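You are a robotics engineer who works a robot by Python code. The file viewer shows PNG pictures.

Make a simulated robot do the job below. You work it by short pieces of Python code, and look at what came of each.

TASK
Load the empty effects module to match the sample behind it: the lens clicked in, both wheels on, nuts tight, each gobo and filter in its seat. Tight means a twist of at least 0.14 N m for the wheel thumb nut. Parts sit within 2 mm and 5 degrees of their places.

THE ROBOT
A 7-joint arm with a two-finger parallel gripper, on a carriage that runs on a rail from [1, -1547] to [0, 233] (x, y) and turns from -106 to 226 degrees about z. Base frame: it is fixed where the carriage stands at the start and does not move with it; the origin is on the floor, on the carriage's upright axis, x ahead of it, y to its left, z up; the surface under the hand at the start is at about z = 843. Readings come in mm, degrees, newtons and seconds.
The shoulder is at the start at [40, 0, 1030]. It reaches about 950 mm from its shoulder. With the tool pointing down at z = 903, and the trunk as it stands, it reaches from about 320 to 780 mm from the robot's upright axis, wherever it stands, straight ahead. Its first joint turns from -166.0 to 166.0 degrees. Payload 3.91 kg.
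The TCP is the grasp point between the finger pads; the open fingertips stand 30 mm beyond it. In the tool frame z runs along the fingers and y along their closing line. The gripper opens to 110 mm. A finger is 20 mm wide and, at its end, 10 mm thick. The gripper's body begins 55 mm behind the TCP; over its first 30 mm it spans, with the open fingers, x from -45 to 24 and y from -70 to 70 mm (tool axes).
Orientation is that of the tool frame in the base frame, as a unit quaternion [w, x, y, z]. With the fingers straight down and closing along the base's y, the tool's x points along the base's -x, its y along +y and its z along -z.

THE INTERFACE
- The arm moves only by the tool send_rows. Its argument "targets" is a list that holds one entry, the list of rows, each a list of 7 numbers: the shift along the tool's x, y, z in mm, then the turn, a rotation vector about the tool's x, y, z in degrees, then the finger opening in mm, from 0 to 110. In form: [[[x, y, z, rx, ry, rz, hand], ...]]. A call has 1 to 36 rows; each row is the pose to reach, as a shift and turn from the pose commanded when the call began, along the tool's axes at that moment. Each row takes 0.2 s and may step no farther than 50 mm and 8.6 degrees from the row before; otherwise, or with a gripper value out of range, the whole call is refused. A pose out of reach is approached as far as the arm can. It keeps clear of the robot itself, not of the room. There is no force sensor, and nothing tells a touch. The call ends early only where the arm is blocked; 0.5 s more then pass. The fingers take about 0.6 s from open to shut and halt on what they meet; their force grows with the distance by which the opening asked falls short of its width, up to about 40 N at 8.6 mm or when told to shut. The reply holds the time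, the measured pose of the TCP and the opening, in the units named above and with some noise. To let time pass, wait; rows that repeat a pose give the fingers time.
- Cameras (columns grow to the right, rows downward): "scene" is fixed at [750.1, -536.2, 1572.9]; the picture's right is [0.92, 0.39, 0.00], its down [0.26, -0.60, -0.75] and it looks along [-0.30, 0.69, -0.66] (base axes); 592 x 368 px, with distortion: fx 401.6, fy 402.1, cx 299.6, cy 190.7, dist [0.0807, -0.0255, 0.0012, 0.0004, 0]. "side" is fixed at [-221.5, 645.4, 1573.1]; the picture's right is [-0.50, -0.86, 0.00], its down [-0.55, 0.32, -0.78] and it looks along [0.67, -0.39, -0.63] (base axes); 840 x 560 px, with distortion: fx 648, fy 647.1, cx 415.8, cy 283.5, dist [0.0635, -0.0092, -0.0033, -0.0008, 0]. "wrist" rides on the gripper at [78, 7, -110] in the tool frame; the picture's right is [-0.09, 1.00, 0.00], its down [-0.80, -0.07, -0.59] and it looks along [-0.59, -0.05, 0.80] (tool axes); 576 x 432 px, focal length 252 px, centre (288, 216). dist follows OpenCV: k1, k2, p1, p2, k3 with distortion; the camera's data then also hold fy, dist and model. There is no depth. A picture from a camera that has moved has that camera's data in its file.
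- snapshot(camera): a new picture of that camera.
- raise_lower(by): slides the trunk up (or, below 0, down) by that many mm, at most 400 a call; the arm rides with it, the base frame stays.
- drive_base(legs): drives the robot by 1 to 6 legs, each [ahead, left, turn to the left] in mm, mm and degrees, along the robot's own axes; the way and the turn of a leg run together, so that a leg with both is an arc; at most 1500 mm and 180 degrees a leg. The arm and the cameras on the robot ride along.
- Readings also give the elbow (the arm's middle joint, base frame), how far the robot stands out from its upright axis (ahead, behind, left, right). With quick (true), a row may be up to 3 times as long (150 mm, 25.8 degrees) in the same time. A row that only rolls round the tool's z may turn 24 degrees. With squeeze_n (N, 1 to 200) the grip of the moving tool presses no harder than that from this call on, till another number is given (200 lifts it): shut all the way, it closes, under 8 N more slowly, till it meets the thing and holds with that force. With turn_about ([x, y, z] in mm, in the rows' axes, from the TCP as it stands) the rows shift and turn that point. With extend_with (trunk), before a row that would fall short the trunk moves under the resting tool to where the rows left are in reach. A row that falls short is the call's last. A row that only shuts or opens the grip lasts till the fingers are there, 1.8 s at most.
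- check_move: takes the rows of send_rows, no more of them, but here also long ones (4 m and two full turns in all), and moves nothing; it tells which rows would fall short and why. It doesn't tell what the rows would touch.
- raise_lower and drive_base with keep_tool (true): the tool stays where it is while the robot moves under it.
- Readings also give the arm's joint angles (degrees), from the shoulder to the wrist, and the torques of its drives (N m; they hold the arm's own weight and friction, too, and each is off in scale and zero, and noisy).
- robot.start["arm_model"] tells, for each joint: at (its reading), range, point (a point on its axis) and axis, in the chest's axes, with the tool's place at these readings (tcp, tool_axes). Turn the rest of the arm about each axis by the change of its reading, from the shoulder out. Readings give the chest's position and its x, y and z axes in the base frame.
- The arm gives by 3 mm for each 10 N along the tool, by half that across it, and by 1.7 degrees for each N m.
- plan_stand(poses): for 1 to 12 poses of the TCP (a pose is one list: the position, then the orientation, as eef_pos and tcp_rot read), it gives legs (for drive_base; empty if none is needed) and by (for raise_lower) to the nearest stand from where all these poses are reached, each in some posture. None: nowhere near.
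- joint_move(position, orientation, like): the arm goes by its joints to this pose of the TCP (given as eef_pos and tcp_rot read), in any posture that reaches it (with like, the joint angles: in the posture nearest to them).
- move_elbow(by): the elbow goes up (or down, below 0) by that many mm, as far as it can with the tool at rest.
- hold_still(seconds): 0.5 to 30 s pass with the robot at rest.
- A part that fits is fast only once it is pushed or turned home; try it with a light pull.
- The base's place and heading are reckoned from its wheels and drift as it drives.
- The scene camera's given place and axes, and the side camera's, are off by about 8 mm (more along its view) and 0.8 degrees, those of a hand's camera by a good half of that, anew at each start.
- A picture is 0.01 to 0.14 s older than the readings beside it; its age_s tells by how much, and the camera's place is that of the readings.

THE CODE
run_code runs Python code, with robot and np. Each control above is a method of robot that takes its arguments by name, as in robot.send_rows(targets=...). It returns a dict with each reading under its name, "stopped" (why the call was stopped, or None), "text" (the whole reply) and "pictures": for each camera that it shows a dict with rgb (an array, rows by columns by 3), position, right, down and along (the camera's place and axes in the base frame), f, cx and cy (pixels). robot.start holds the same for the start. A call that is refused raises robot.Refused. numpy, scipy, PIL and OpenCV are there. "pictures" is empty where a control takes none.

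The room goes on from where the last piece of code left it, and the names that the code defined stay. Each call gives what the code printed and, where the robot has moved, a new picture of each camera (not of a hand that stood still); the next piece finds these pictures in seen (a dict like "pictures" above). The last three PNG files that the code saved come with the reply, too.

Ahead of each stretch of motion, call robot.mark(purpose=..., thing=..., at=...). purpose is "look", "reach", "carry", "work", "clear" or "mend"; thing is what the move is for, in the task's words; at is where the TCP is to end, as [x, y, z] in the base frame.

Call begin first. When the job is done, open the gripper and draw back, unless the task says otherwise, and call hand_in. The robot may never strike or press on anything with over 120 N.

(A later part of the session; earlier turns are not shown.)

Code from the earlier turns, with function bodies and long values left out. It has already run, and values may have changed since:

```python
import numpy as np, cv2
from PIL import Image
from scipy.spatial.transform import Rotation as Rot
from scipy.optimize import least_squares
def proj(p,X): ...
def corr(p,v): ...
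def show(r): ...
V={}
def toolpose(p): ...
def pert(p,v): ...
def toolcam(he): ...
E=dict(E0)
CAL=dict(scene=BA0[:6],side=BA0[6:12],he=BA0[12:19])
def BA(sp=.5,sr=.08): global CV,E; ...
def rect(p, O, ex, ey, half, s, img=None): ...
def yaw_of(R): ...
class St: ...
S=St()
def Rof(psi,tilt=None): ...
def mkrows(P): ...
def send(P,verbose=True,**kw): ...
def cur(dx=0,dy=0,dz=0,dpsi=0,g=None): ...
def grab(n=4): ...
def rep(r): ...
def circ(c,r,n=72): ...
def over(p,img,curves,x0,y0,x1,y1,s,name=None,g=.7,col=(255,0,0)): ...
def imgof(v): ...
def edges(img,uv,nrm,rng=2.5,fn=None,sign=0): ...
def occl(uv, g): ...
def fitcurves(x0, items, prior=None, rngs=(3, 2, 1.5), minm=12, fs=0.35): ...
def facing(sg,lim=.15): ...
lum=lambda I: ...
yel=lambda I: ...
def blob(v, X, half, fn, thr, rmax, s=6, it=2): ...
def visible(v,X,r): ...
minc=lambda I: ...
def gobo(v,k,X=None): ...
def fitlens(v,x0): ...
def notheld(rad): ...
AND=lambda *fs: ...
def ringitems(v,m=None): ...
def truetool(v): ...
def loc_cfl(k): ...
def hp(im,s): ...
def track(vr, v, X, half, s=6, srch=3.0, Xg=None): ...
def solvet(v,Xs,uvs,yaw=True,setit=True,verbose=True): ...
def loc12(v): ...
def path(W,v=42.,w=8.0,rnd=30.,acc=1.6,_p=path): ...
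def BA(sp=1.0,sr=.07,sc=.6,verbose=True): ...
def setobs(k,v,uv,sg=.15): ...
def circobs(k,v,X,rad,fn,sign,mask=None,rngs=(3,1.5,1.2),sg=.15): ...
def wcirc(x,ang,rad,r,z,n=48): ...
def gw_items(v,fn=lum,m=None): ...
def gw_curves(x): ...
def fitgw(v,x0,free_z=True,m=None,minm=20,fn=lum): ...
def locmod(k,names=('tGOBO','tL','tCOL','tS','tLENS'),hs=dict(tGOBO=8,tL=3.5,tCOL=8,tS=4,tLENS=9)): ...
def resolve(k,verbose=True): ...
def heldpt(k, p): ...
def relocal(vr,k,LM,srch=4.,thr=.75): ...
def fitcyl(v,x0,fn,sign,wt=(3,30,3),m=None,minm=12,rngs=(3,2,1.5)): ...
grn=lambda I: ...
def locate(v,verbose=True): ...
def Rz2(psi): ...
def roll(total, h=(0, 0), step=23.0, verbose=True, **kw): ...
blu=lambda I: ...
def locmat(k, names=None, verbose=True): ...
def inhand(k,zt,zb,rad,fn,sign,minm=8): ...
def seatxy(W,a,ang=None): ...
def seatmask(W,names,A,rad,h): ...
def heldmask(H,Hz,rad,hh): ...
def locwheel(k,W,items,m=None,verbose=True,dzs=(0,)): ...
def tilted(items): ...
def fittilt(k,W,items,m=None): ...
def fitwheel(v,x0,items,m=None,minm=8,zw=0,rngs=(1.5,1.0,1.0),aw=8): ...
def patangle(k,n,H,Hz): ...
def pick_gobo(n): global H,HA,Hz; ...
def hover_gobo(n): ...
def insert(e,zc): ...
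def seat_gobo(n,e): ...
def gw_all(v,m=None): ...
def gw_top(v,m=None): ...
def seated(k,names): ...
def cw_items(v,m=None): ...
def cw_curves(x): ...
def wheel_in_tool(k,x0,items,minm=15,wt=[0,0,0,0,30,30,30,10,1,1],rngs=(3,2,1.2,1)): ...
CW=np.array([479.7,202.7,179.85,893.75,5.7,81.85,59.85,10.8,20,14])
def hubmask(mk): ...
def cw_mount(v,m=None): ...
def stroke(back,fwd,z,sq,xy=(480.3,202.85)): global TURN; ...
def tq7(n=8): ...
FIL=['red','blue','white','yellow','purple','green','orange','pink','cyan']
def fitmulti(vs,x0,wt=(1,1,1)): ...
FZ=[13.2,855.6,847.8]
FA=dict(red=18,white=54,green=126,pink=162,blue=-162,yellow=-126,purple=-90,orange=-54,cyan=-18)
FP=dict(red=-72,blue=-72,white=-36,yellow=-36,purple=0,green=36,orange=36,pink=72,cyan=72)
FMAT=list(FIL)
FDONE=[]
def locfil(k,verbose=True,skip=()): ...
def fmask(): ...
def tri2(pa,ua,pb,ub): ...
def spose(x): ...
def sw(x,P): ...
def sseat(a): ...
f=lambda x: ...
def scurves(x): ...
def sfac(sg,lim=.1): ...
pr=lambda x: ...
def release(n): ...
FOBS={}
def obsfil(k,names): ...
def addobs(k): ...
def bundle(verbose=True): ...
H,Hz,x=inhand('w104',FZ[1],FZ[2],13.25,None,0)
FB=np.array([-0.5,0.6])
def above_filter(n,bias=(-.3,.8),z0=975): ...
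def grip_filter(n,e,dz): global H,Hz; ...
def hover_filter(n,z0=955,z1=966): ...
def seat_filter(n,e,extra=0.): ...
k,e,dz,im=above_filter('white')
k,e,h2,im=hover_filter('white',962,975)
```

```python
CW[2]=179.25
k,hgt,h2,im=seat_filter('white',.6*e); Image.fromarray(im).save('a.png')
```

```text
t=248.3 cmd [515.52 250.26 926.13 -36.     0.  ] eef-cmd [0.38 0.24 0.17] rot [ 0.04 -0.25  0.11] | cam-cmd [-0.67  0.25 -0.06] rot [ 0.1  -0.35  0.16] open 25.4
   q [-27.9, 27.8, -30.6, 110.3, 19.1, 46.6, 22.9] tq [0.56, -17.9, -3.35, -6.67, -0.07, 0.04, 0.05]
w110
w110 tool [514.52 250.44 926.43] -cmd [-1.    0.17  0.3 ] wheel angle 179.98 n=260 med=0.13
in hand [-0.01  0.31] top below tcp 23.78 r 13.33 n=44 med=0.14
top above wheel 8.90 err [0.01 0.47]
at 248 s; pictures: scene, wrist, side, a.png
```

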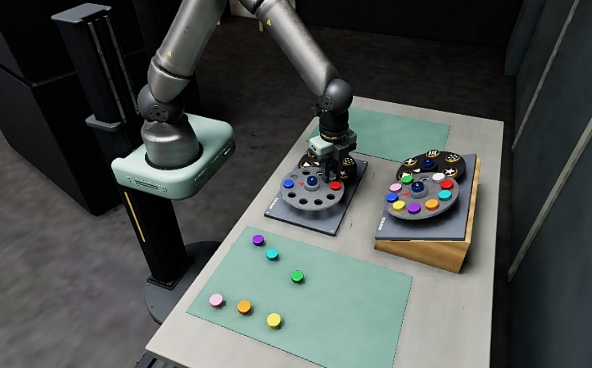

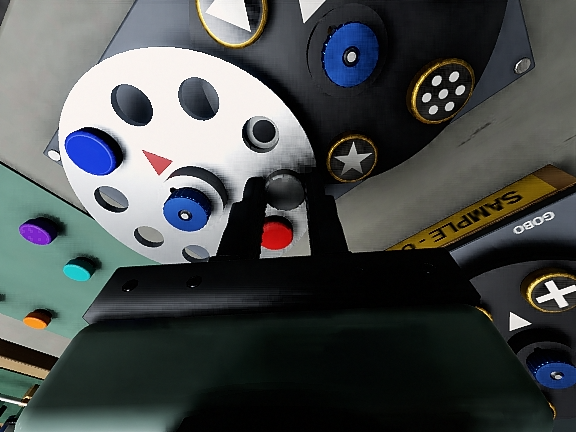

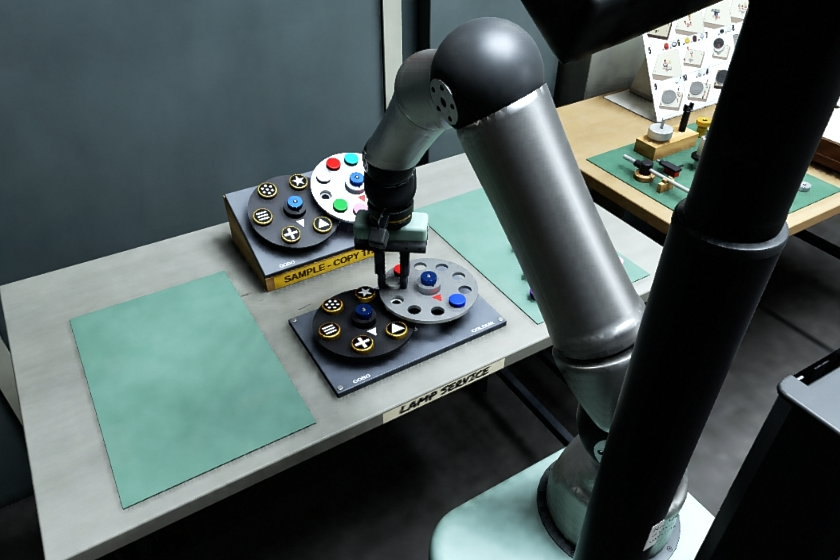

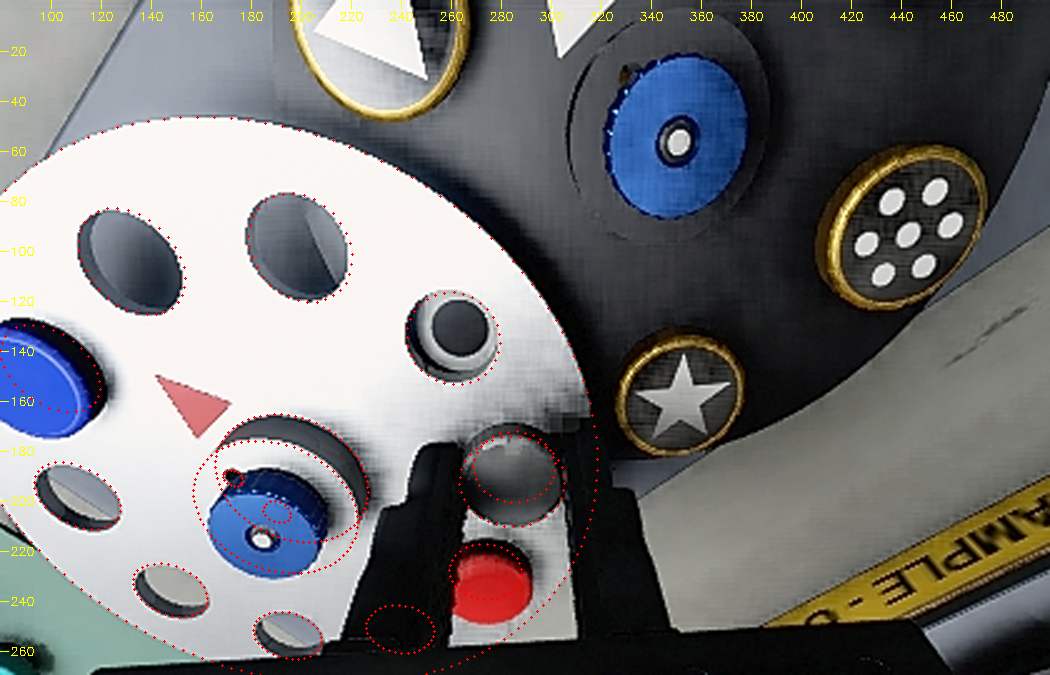

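```python
CW[2]=179.9
def do_filter(n,z0=955,z1=966,zr=975):
    global k,e,hgt,h2
    k,e,dz,im=above_filter(n,z0=zr)
    assert np.abs(e).max()<3.5
    k,im=grip_filter(n,e,dz); Image.fromarray(im).save('a.png')
    assert 25<S.r['opening']<26.5 and np.abs(H).max()<2.5 and 22<Hz<25
    k,e,h2,im=hover_filter(n,z0,z1); Image.fromarray(im).save('b.png')
    assert np.abs(h2-H).max()<.6 and np.abs(e).max()<2.5
    k,hgt,h2,im=seat_filter(n,e); Image.fromarray(im).save('c.png')
release('white'); do_filter('yellow',zr=980)
```

```text
w111
w111 tool-cmd [0.28 1.11 0.39] n 3 rms 1.01
yellow [ 537.1  -154.55   13.17  855.6   847.81] n=61 med=0.26 err [-0.47 -0.29] in tool [-0.21 -0.52] [19.6, 50.7, -30.2, 75.9, 26.5, 60.7, -17.8]
w112
w112 tool-cmd [-1.15  0.15  0.63] n 2 rms 1.00
opening 25.8
in hand [0.42 0.07] top below tcp 23.53 r 13.11 n=47 med=0.27
w113
w113 tool [443.19 154.29 938.64] -cmd [-1.37  0.36 -0.24] wheel angle 179.95 n=231 med=0.11
in hand [0.58 0.05] top below tcp 23.53 r 13.37 n=44 med=0.14
err [0.95 0.19] open 25.7
t=258.5 cmd [445.22 154.06 925.88 -36.     0.  ] eef-cmd [-0.12  0.84 -0.98] rot [0.   0.   0.25] | cam-cmd [-0.75  0.82  0.09] rot [ 0.09 -0.05  0.14] open 25.7
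   q [-20.4, 20.4, -34.5, 122.5, 17.3, 41.8, 10.4] tq [0.34, -15.04, -2.68, -6.52, 0.01, -0.1, 0.11]
w114
w114 tool [444.22 154.76 925.69] -cmd [-1.01  0.7  -0.19] wheel angle 180.14 n=207 med=0.11
in hand [0.68 0.1 ] top below tcp 23.53 r 13.33 n=46 med=0.11
top above wheel 8.41 err [ 0.01 -0.43]
at 259 s; pictures: scene, wrist, side, a.png, b.png, c.png
```

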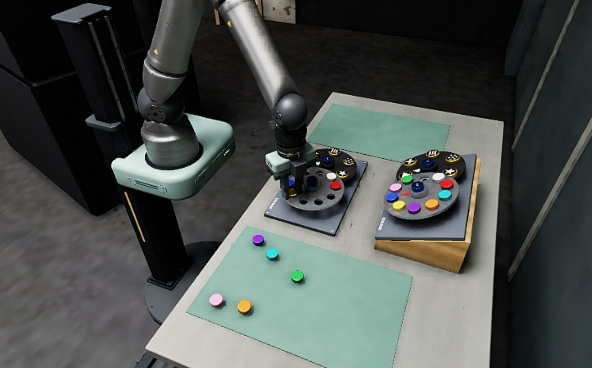

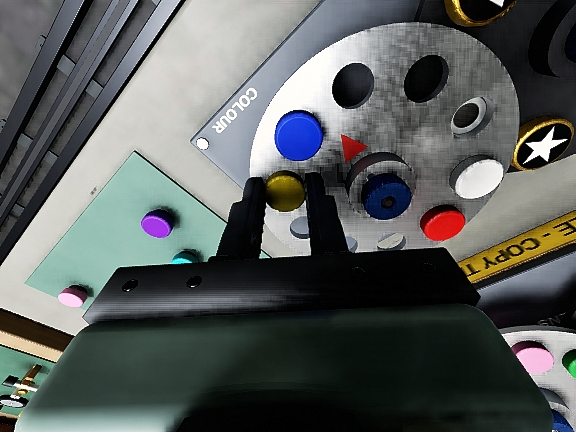

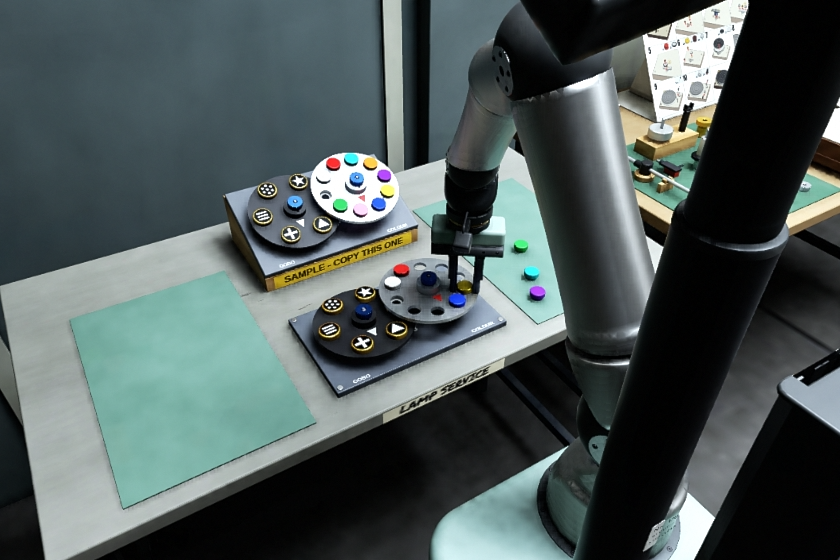

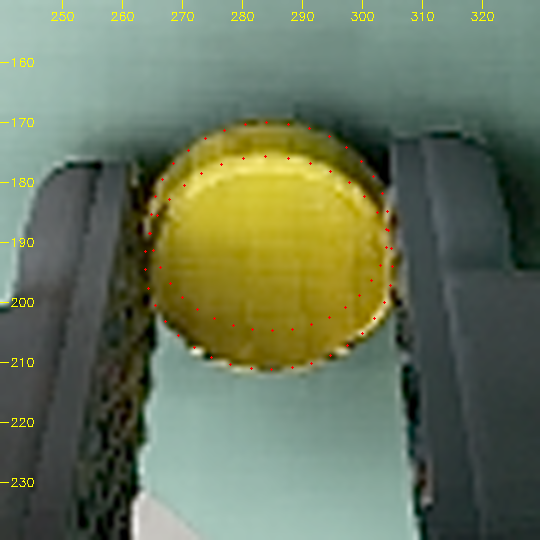

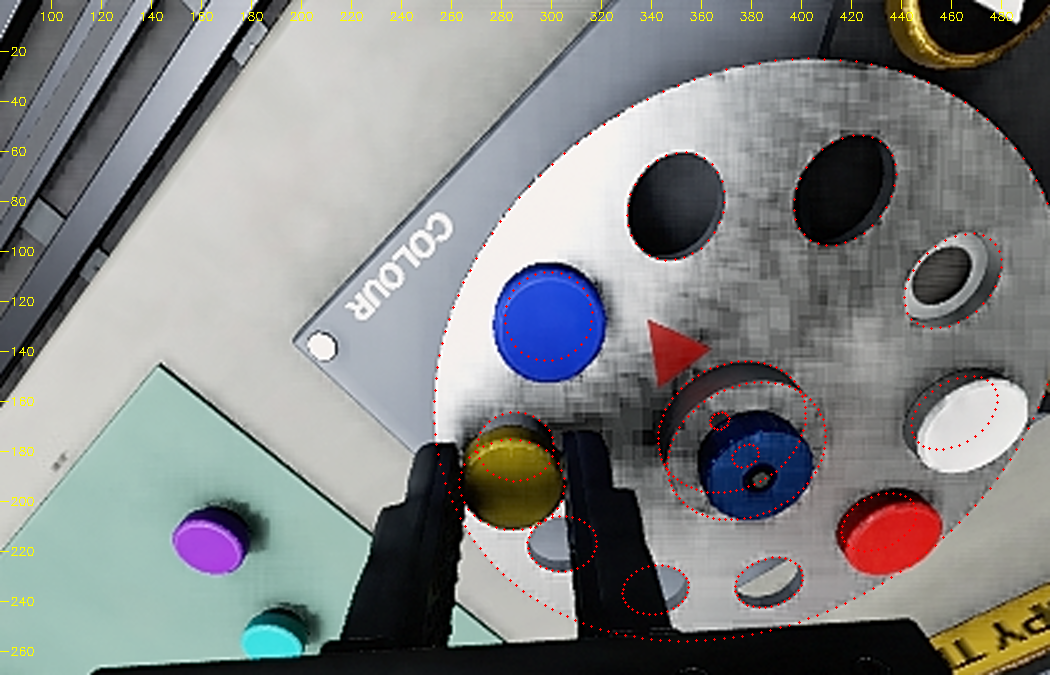

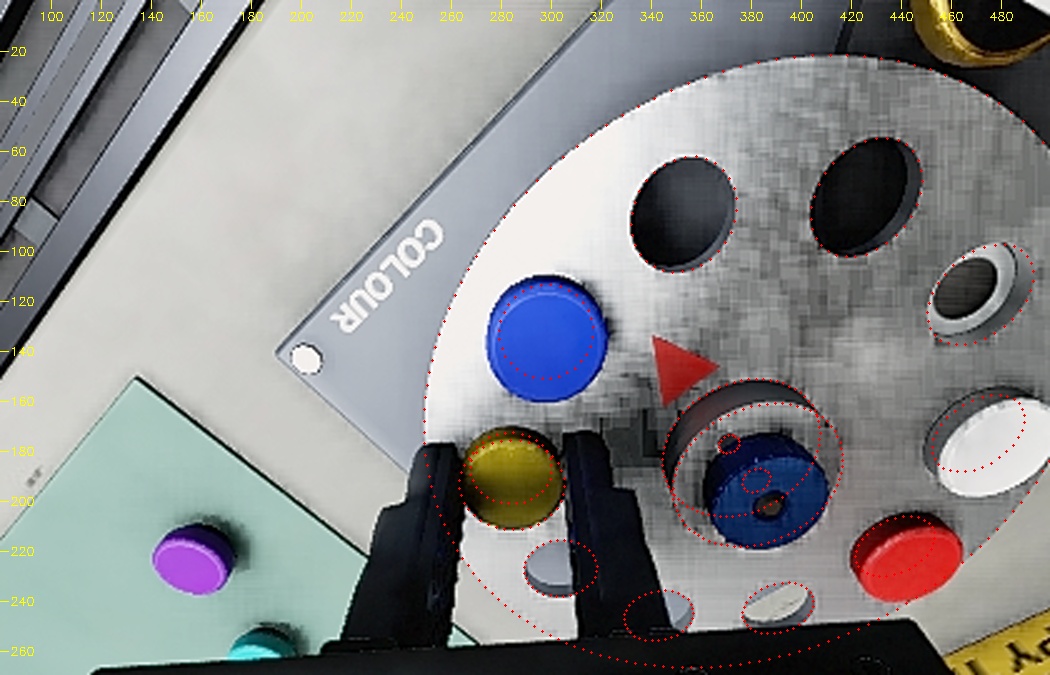

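```python
CW[2]=180.1; FB=np.array([-0.8,0.4])
release('yellow'); do_filter('purple',z0=955,z1=960,zr=962)
```

```text
w115
w115 tool-cmd [-0.12  0.21 -1.19] n 3 rms 0.98
purple [414.09  20.98  12.95 855.6  847.8 ] n=61 med=0.22 err [-0.23  0.57] in tool [-0.23  0.57] [5.1, 25.4, -27.4, 121.0, 18.7, 37.5, -45.2]
w116
opening 25.9
in hand [-0.14  0.08] top below tcp 23.20 r 13.13 n=46 med=0.21
w117
w117 tool [479.87 142.54 937.49] -cmd [-0.88  0.17 -1.06] wheel angle 180.13 n=197 med=0.14
in hand [-0.06  0.27] top below tcp 23.20 r 13.30 n=43 med=0.22
err [0.23 0.26] open 25.8
t=266.8 cmd [480.91 142.55 925.55   0.     0.  ] eef-cmd [0.99 0.55 1.55] rot [-0.11  0.    0.  ] | cam-cmd [-0.11  0.24  0.48] rot [-0.04  0.06 -0.02] open 25.8
   q [-11.8, 23.6, -26.3, 115.5, 14.7, 44.0, -23.2] tq [-0.82, -15.81, -2.4, -6.55, 0.01, -0.02, 0.17]
w118
w118 tool [479.78 143.06 925.38] -cmd [-1.13  0.51 -0.17] wheel angle 180.60 n=182 med=0.15
in hand [-0.03 -0.04] top below tcp 23.20 r 13.10 n=48 med=0.13
top above wheel 8.43 err [ 0.73 -0.27]
at 267 s; pictures: scene, wrist, side, a.png, b.png, c.png
```

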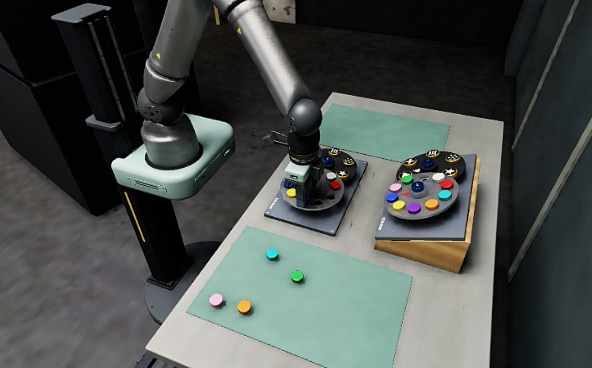

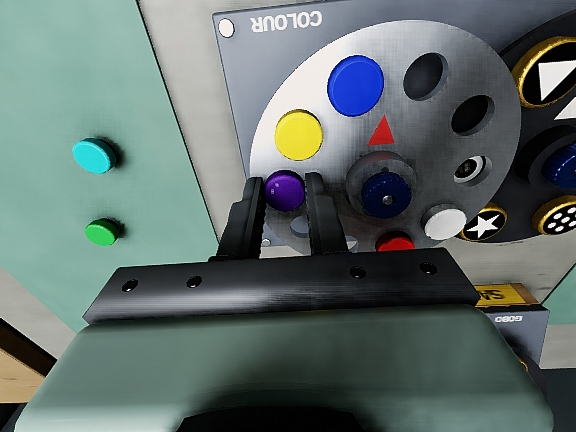

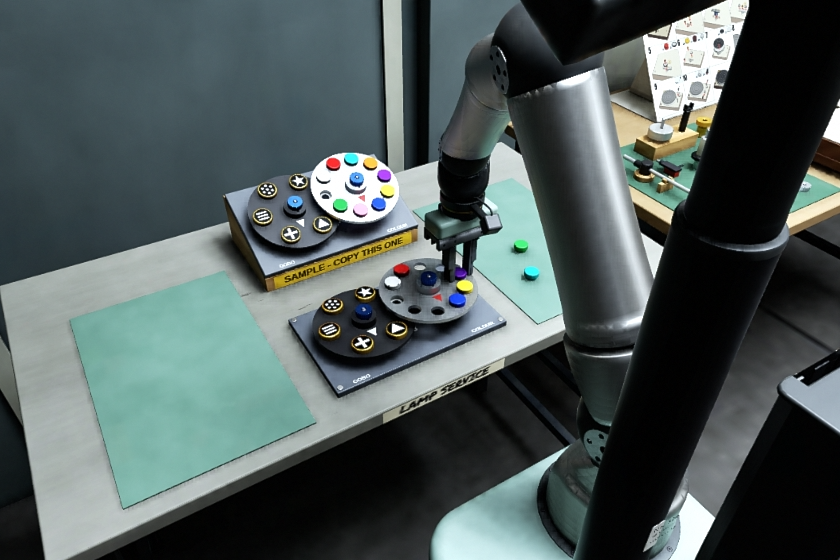

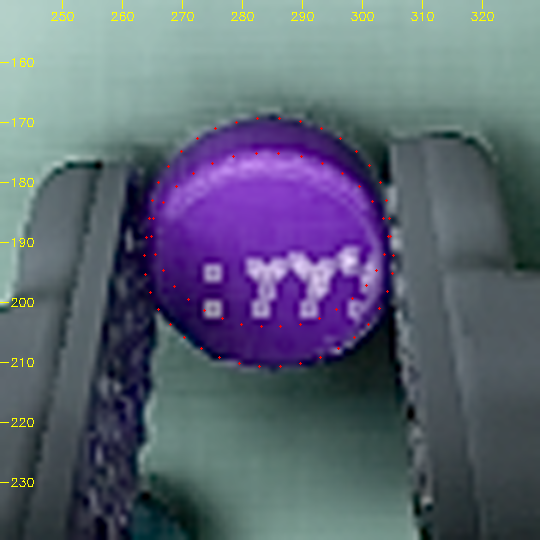

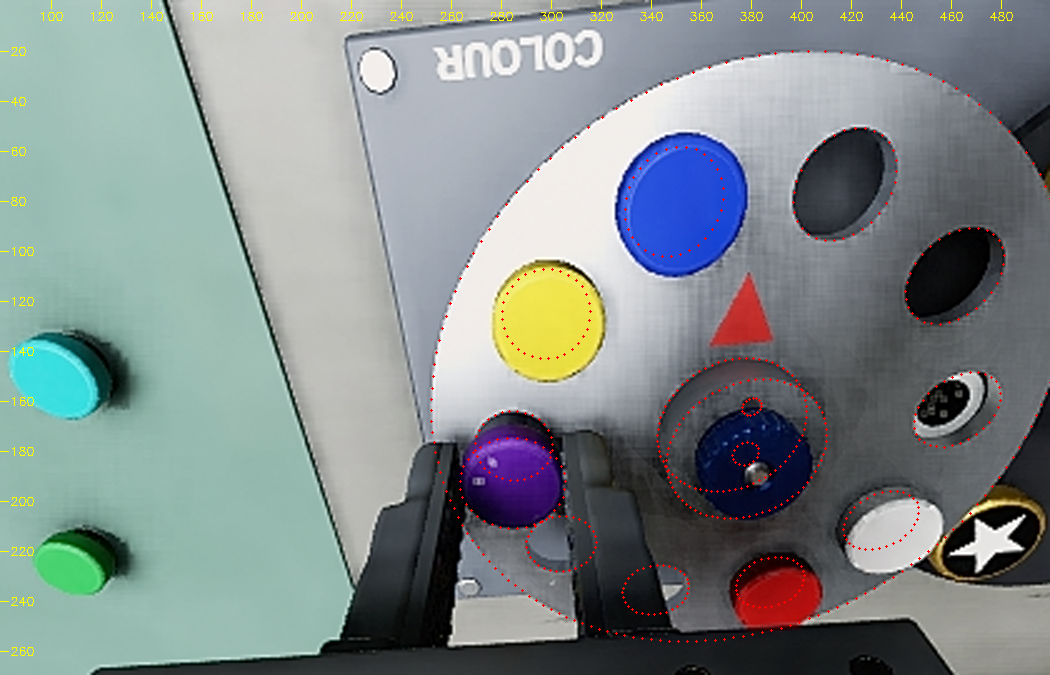

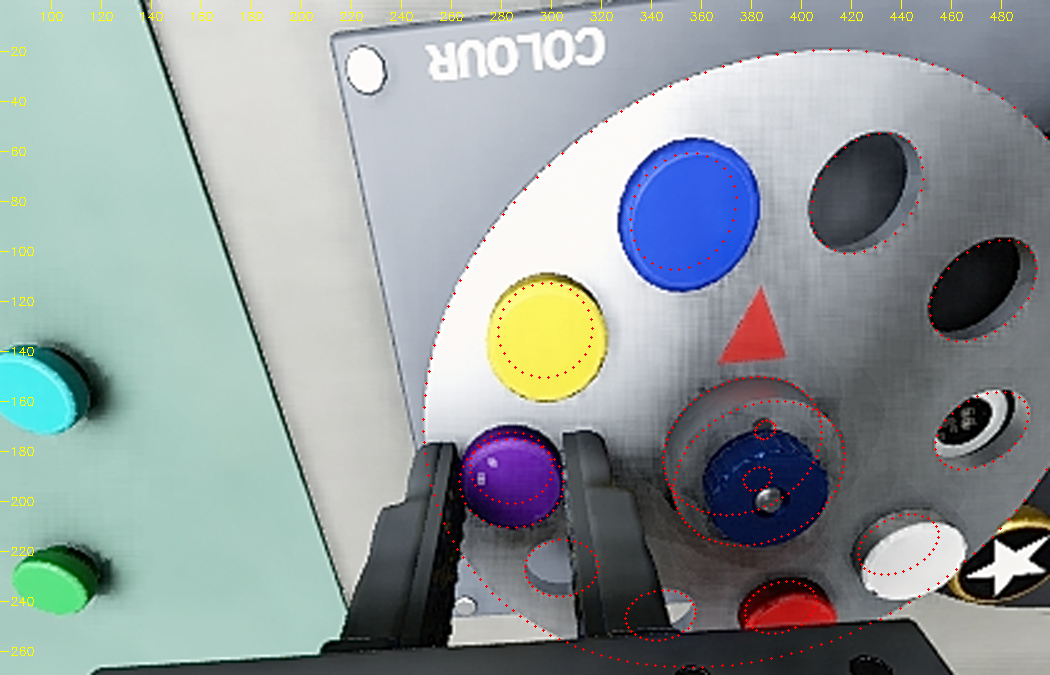

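```python
CW[2]=180.2
def do_filter(n,z0=955,z1=966,zr=975):
    global k,e,hgt,h2
    k,e,dz,im=above_filter(n,z0=zr)
    assert np.abs(e).max()<3.5
    k,im=grip_filter(n,e,dz); Image.fromarray(im).save('a.png')
    assert 25<S.r['opening']<26.5 and np.abs(H).max()<2.5 and 22<Hz<25
    k,e,h2,im=hover_filter(n,z0,z1); Image.fromarray(im).save('b.png')
    assert np.abs(h2-H).max()<.6 and np.abs(e).max()<2.5
    k,hgt,h2,im=seat_filter(n,e,.4); Image.fromarray(im).save('c.png')
release('purple'); do_filter('green',z0=962,z1=975,zr=962)
```

```text
w119
w119 tool-cmd [ 0.08  0.26 -1.09] n 2 rms 0.97
green [539.6  -41.58  13.11 855.6  847.79] n=64 med=0.22 err [-0.42  0.34] in tool [-0.14  0.52] [15.1, 40.2, -18.4, 91.8, 15.4, 50.3, -75.2]
w120
opening 25.7
in hand [-0.16  0.04] top below tcp 23.20 r 13.27 n=46 med=0.20
w121
w121 tool [444.24 250.99 939.17] -cmd [-1.07  0.33  0.62] wheel angle 180.54 n=200 med=0.13
in hand [0.   0.13] top below tcp 23.20 r 13.33 n=40 med=0.16
err [-0.07 -0.18] open 25.6
t=276.5 cmd [445.26 250.54 925.95  36.     0.  ] eef-cmd [-1.16  0.76 -0.15] rot [-0.11 -0.04  0.  ] | cam-cmd [-0.22  0.54  0.81] rot [-0.03  0.01 -0.02] open 25.6
   q [-16.7, 17.1, -14.4, 123.3, 6.3, 40.2, -37.7] tq [-0.62, -14.36, -1.98, -6.77, 0.0, -0.08, 0.1]
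w122
w122 tool [444.56 250.88 925.57] -cmd [-0.7   0.34 -0.38] wheel angle 180.37 n=191 med=0.20
in hand [-0.08  0.12] top below tcp 23.20 r 13.25 n=44 med=0.12
top above wheel 8.62 err [-0.19  0.09]
at 276 s; pictures: scene, wrist, side, a.png, b.png, c.png
```

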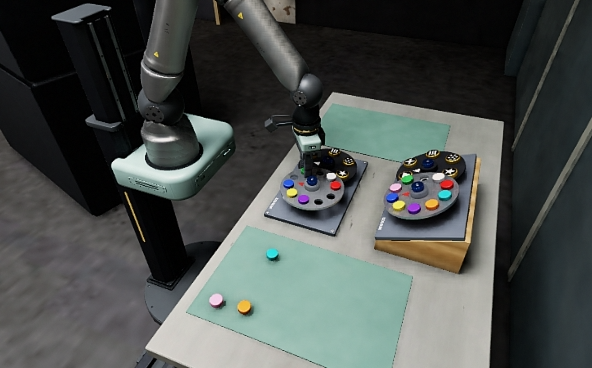

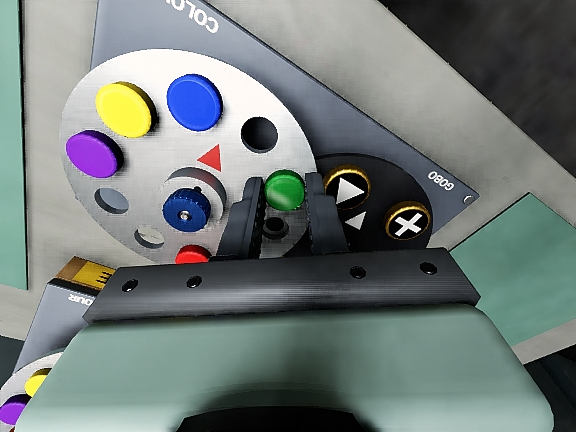

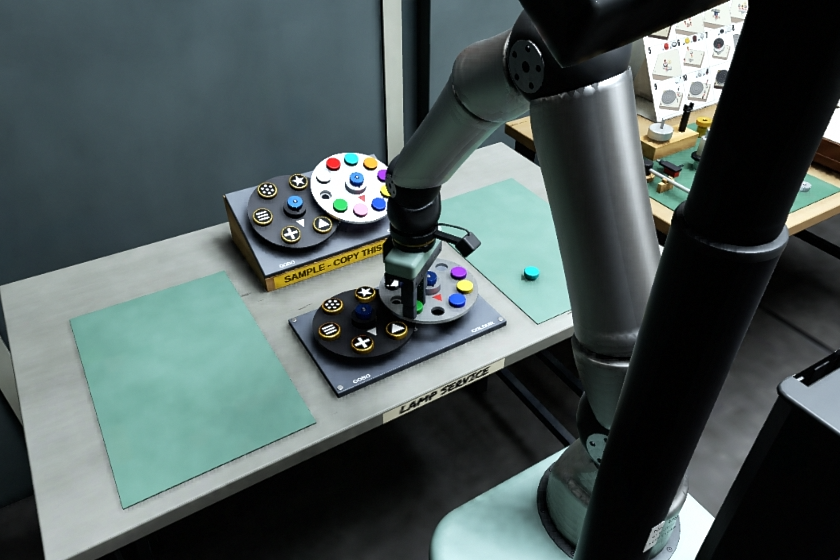

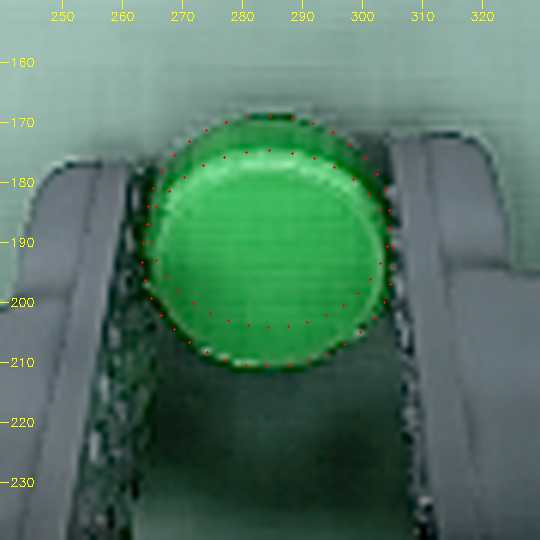

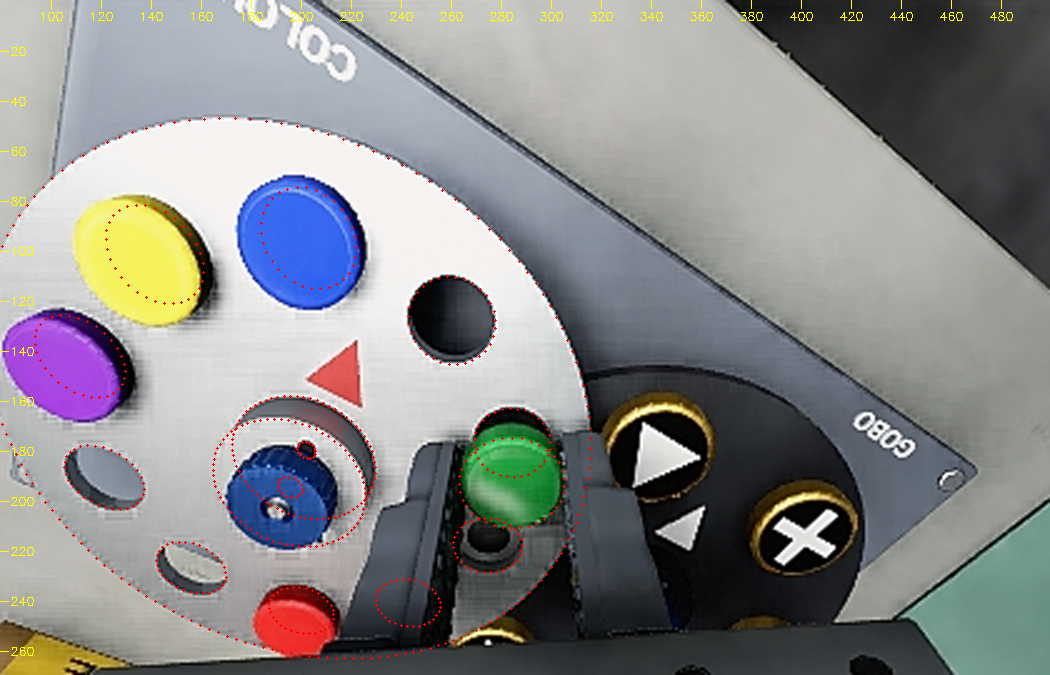

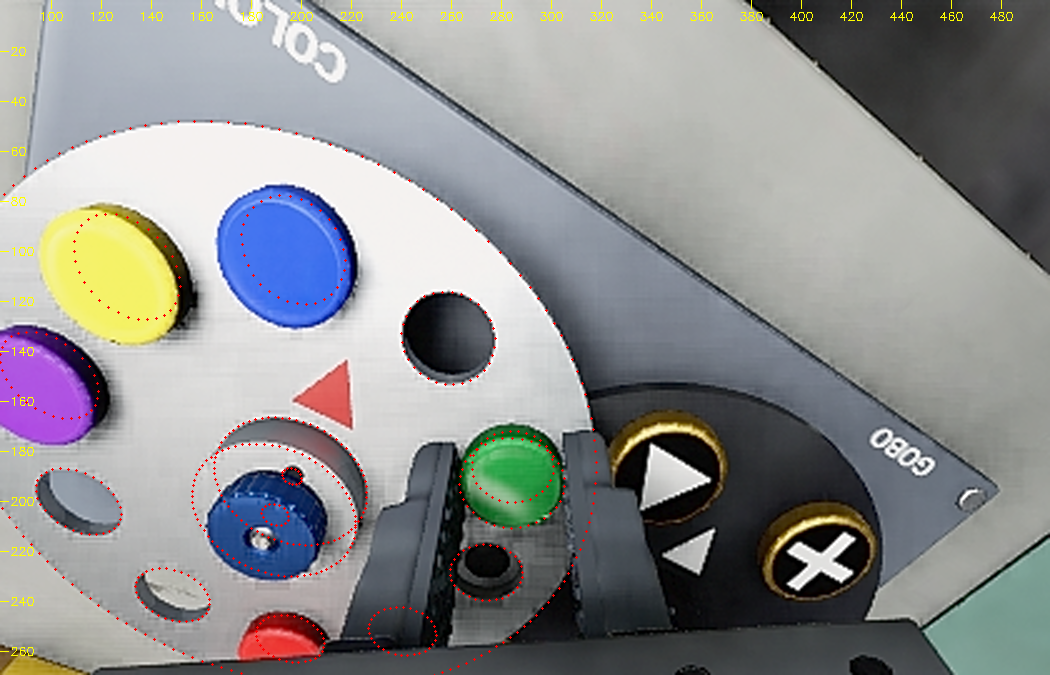

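```python
CW[2]=180.25
release('green'); do_filter('orange',z0=955,z1=962,zr=980)
```

```text
w123
w123 tool-cmd [-0.85 -0.62 -1.33] n 2 rms 0.97
orange [ 469.67 -150.14   13.15  855.6   847.76] n=65 med=0.21 err [0.7  1.27] in tool [1.32 0.61] [26.3, 41.3, -21.3, 90.8, 17.9, 51.3, -90.1]
w124
opening 25.8
in hand [-1.02 -0.07] top below tcp 23.20 r 13.11 n=47 med=0.14
w125
w125 tool [515.45 156.01 937.93] -cmd [-1.23  1.32 -0.62] wheel angle 180.40 n=161 med=0.12
in hand [-1.02  0.16] top below tcp 23.20 r 13.26 n=42 med=0.16
err [ 0.59 -0.98] open 25.8
t=287.0 cmd [517.09 154.   925.95  36.     0.  ] eef-cmd [-0.19  1.2   0.65] rot [0.22 0.07 0.11] | cam-cmd [-0.67  1.46 -1.01] rot [ 0.22  0.18 -0.02] open 25.8
   q [-8.1, 26.9, -20.3, 108.8, 12.7, 46.5, -54.9] tq [0.49, -16.74, -2.13, -6.77, 0.11, 0.03, -0.01]
w126
w126 tool [516.   155.   925.35] -cmd [-1.09  1.   -0.6 ] wheel angle 180.56 n=146 med=0.17
in hand [-1.    0.22] top below tcp 23.20 r 13.20 n=44 med=0.07
top above wheel 8.40 err [0.25 0.15]
at 287 s; pictures: scene, wrist, side, a.png, b.png, c.png
```

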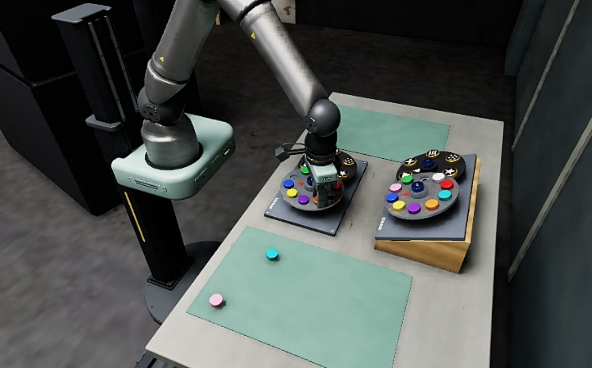

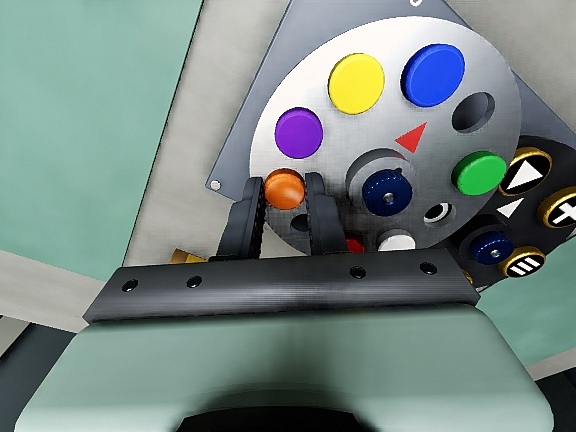

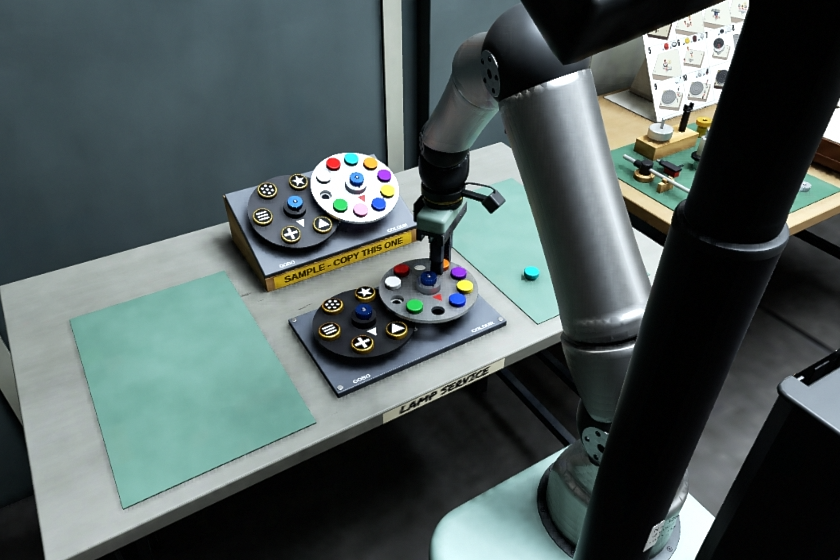

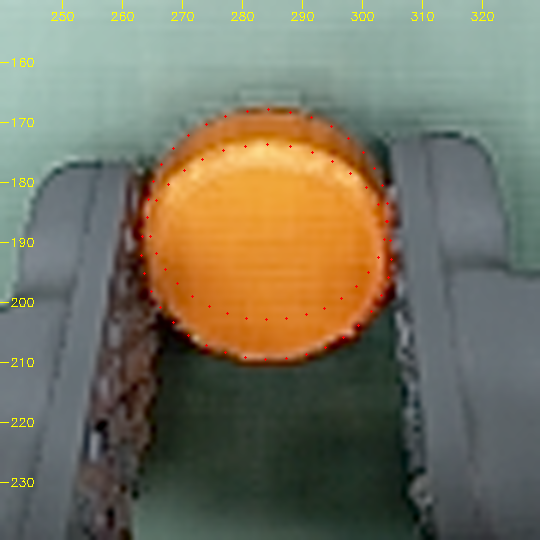

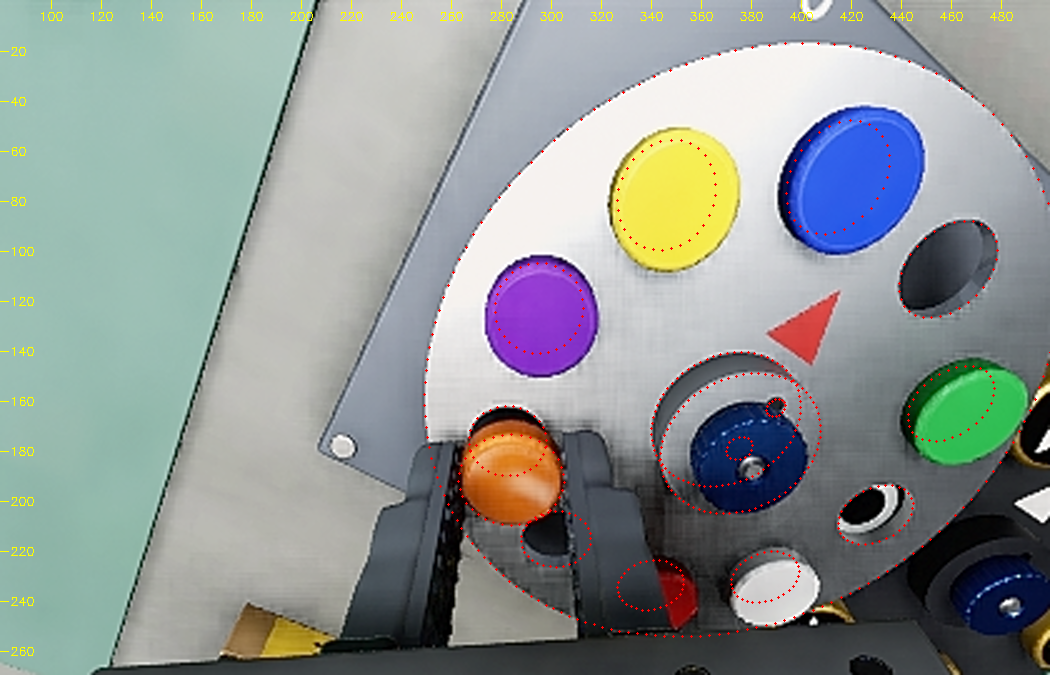

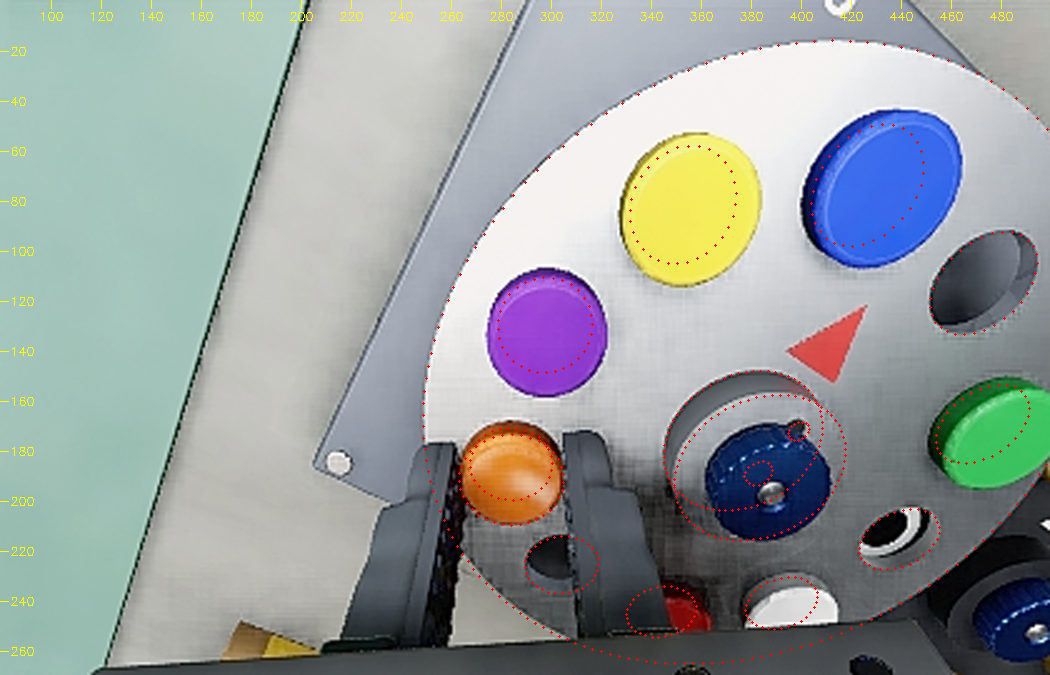

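```python
CW[2]=180.3
_cwm=cw_mount
def cw_mount(v,m=None):
    it=_cwm(v,m); hm=heldmask(H,Hz,13.5,16)
    for n in FDONE:
        it+=[(v,lambda x,n=n:circ([*seatxy(x,FA[n]),x[3]+9.1],13.25,32),AND(facing(-1),hm),None,0),(v,lambda x,n=n:circ([*seatxy(x,FA[n]),x[3]+1.2],13.25,32),AND(facing(1),hm),None,0)]
    return it
for kk in('w125','w126'): locwheel(kk,CW,cw_mount,fmask())
release('orange'); do_filter('pink',z0=955,z1=966,zr=962)
```

```text
w125 tool [515.49 155.79 938.09] -cmd [-1.18  1.1  -0.46] wheel angle 180.34 n=297 med=0.20
w126 tool [516.08 154.9  925.59] -cmd [-1.01  0.9  -0.36] wheel angle 180.43 n=287 med=0.19
w127
w127 tool-cmd [-0.32  0.15 -0.59] n 1 rms 0.96
pink [ 409.1  -156.94   13.1   855.6   847.84] n=63 med=0.28 err [0.13 0.79] in tool [0.79 0.12] [33.8, 35.5, -16.1, 99.9, 12.8, 46.3, -128.0]
w128
opening 25.9
in hand [-1.27  0.18] top below tcp 23.20 r 13.06 n=43 med=0.19
w129
w129 tool [424.57 221.81 938.91] -cmd [0.52 0.17 0.36] wheel angle 180.31 n=297 med=0.13
in hand [-1.34  0.03] top below tcp 23.20 r 13.20 n=46 med=0.13
err [-1.28  0.15] open 25.8
t=297.0 cmd [423.16 221.75 925.95  72.     0.  ] eef-cmd [-0.66  1.15  0.95] rot [ 0.09  0.07 -0.07] | cam-cmd [ 0.58 -0.78 -0.02] rot [ 0.11  0.19 -0.05] open 25.8
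   q [-5.3, 14.1, -6.1, 127.3, 2.5, 38.7, -74.5] tq [-0.33, -14.34, -0.88, -6.38, -0.03, 0.03, 0.12]
w130
w130 tool [422.72 221.45 926.37] -cmd [-0.44 -0.3   0.42] wheel angle 180.81 n=279 med=0.14
in hand [-1.42  0.14] top below tcp 23.20 r 13.15 n=46 med=0.14
top above wheel 9.42 err [0.48 0.02]
at 297 s; pictures: scene, wrist, side, a.png, b.png, c.png
```

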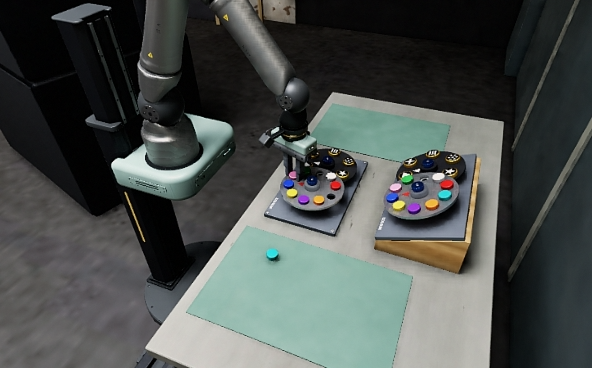

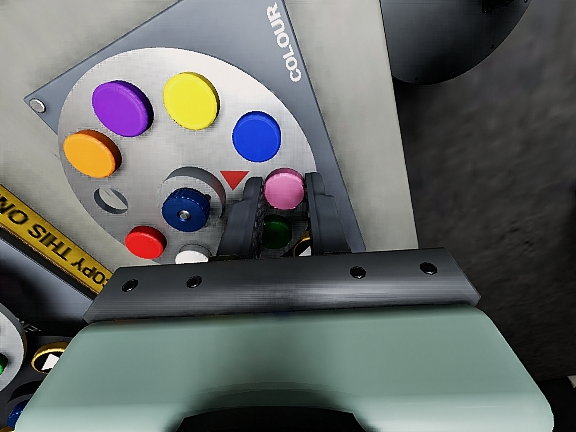

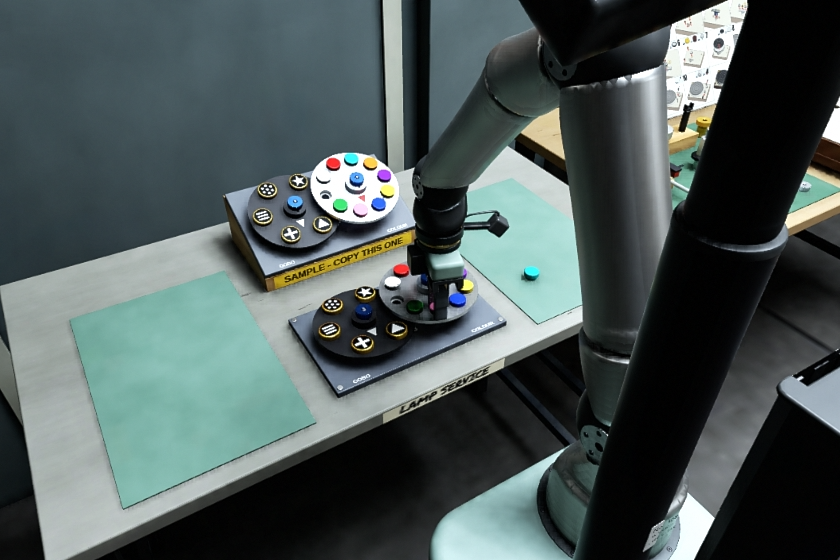

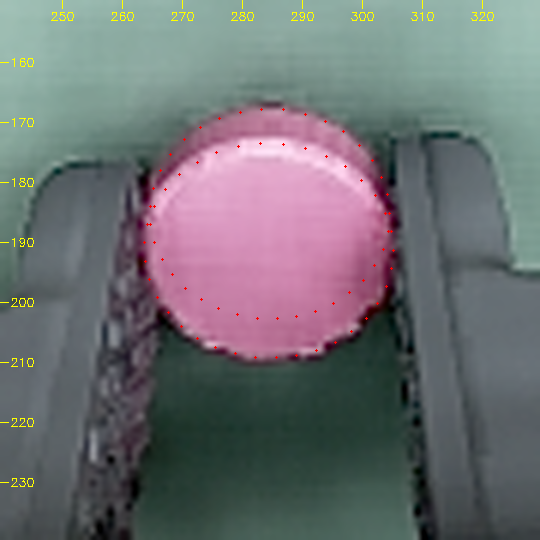

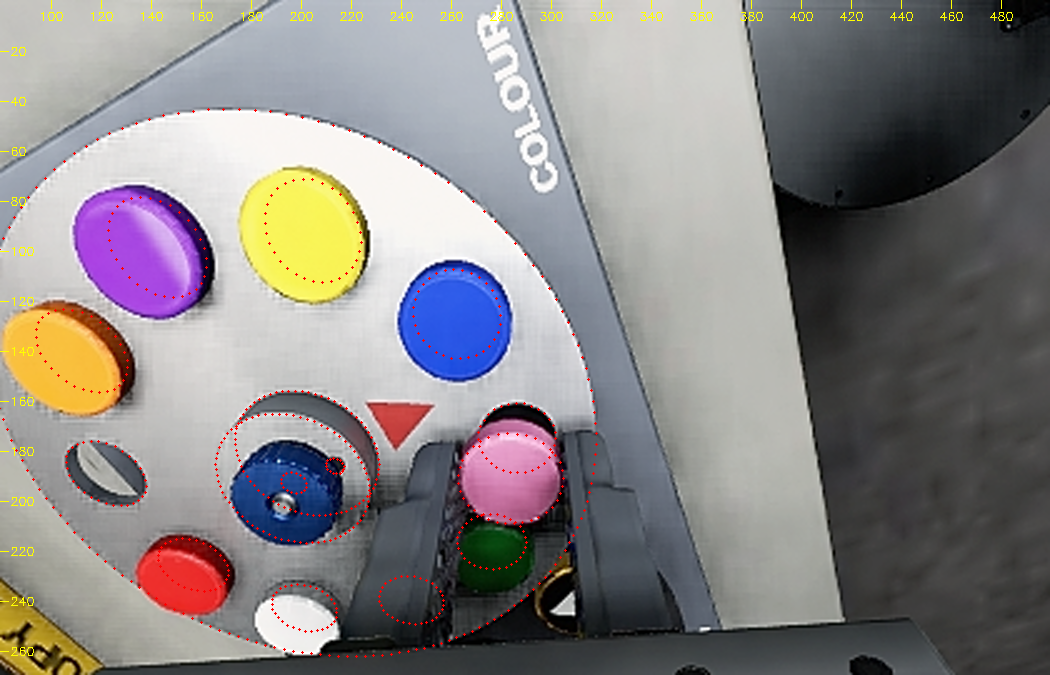

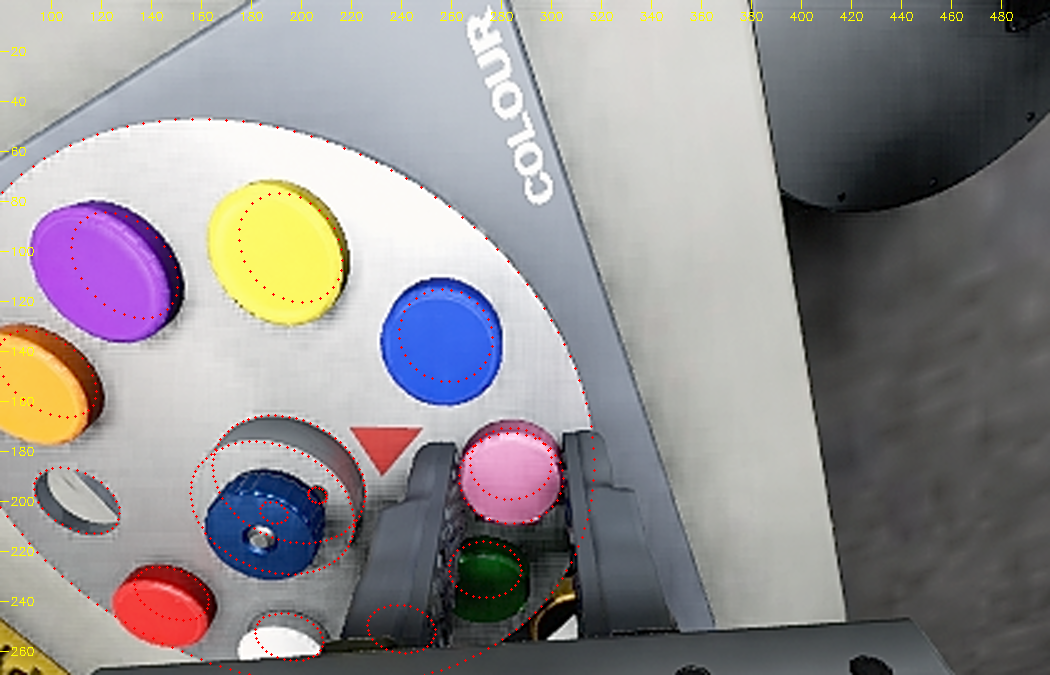

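```python
CW[2]=180.5; FB=np.array([-0.9,0.8])
release('pink'); n='cyan'
k,e,dz,im=above_filter(n,z0=970)
assert np.abs(e).max()<3.5
k,im=grip_filter(n,.7*e,dz); Image.fromarray(im).save('a.png')
assert 25<S.r['opening']<26.5 and np.abs(H).max()<2.5 and 22<Hz<25
k,e,h2,im=hover_filter(n,955,964); Image.fromarray(im).save('b.png')
```

```text
w131
w131 tool-cmd [-0.05 -0.65 -0.06] n 1 rms 0.94
cyan [463.07  -6.96  12.93 855.6  847.8 ] n=62 med=0.19 err [-0.54  0.4 ] in tool [0.21 0.64] [17.7, 29.5, -13.6, 109.8, 10.1, 41.9, -109.1]
w132
opening 25.9
in hand [-0.66  0.09] top below tcp 23.20 r 13.09 n=46 med=0.21
w133
w133 tool [537.52 185.38 937.94] -cmd [-0.45  0.88 -0.61] wheel angle 180.98 n=297 med=0.20
in hand [-0.66  0.18] top below tcp 23.20 r 13.02 n=44 med=0.14
err [-0.21  0.28] open 25.9
at 304 s; pictures: scene, wrist, side, a.png, b.png
```

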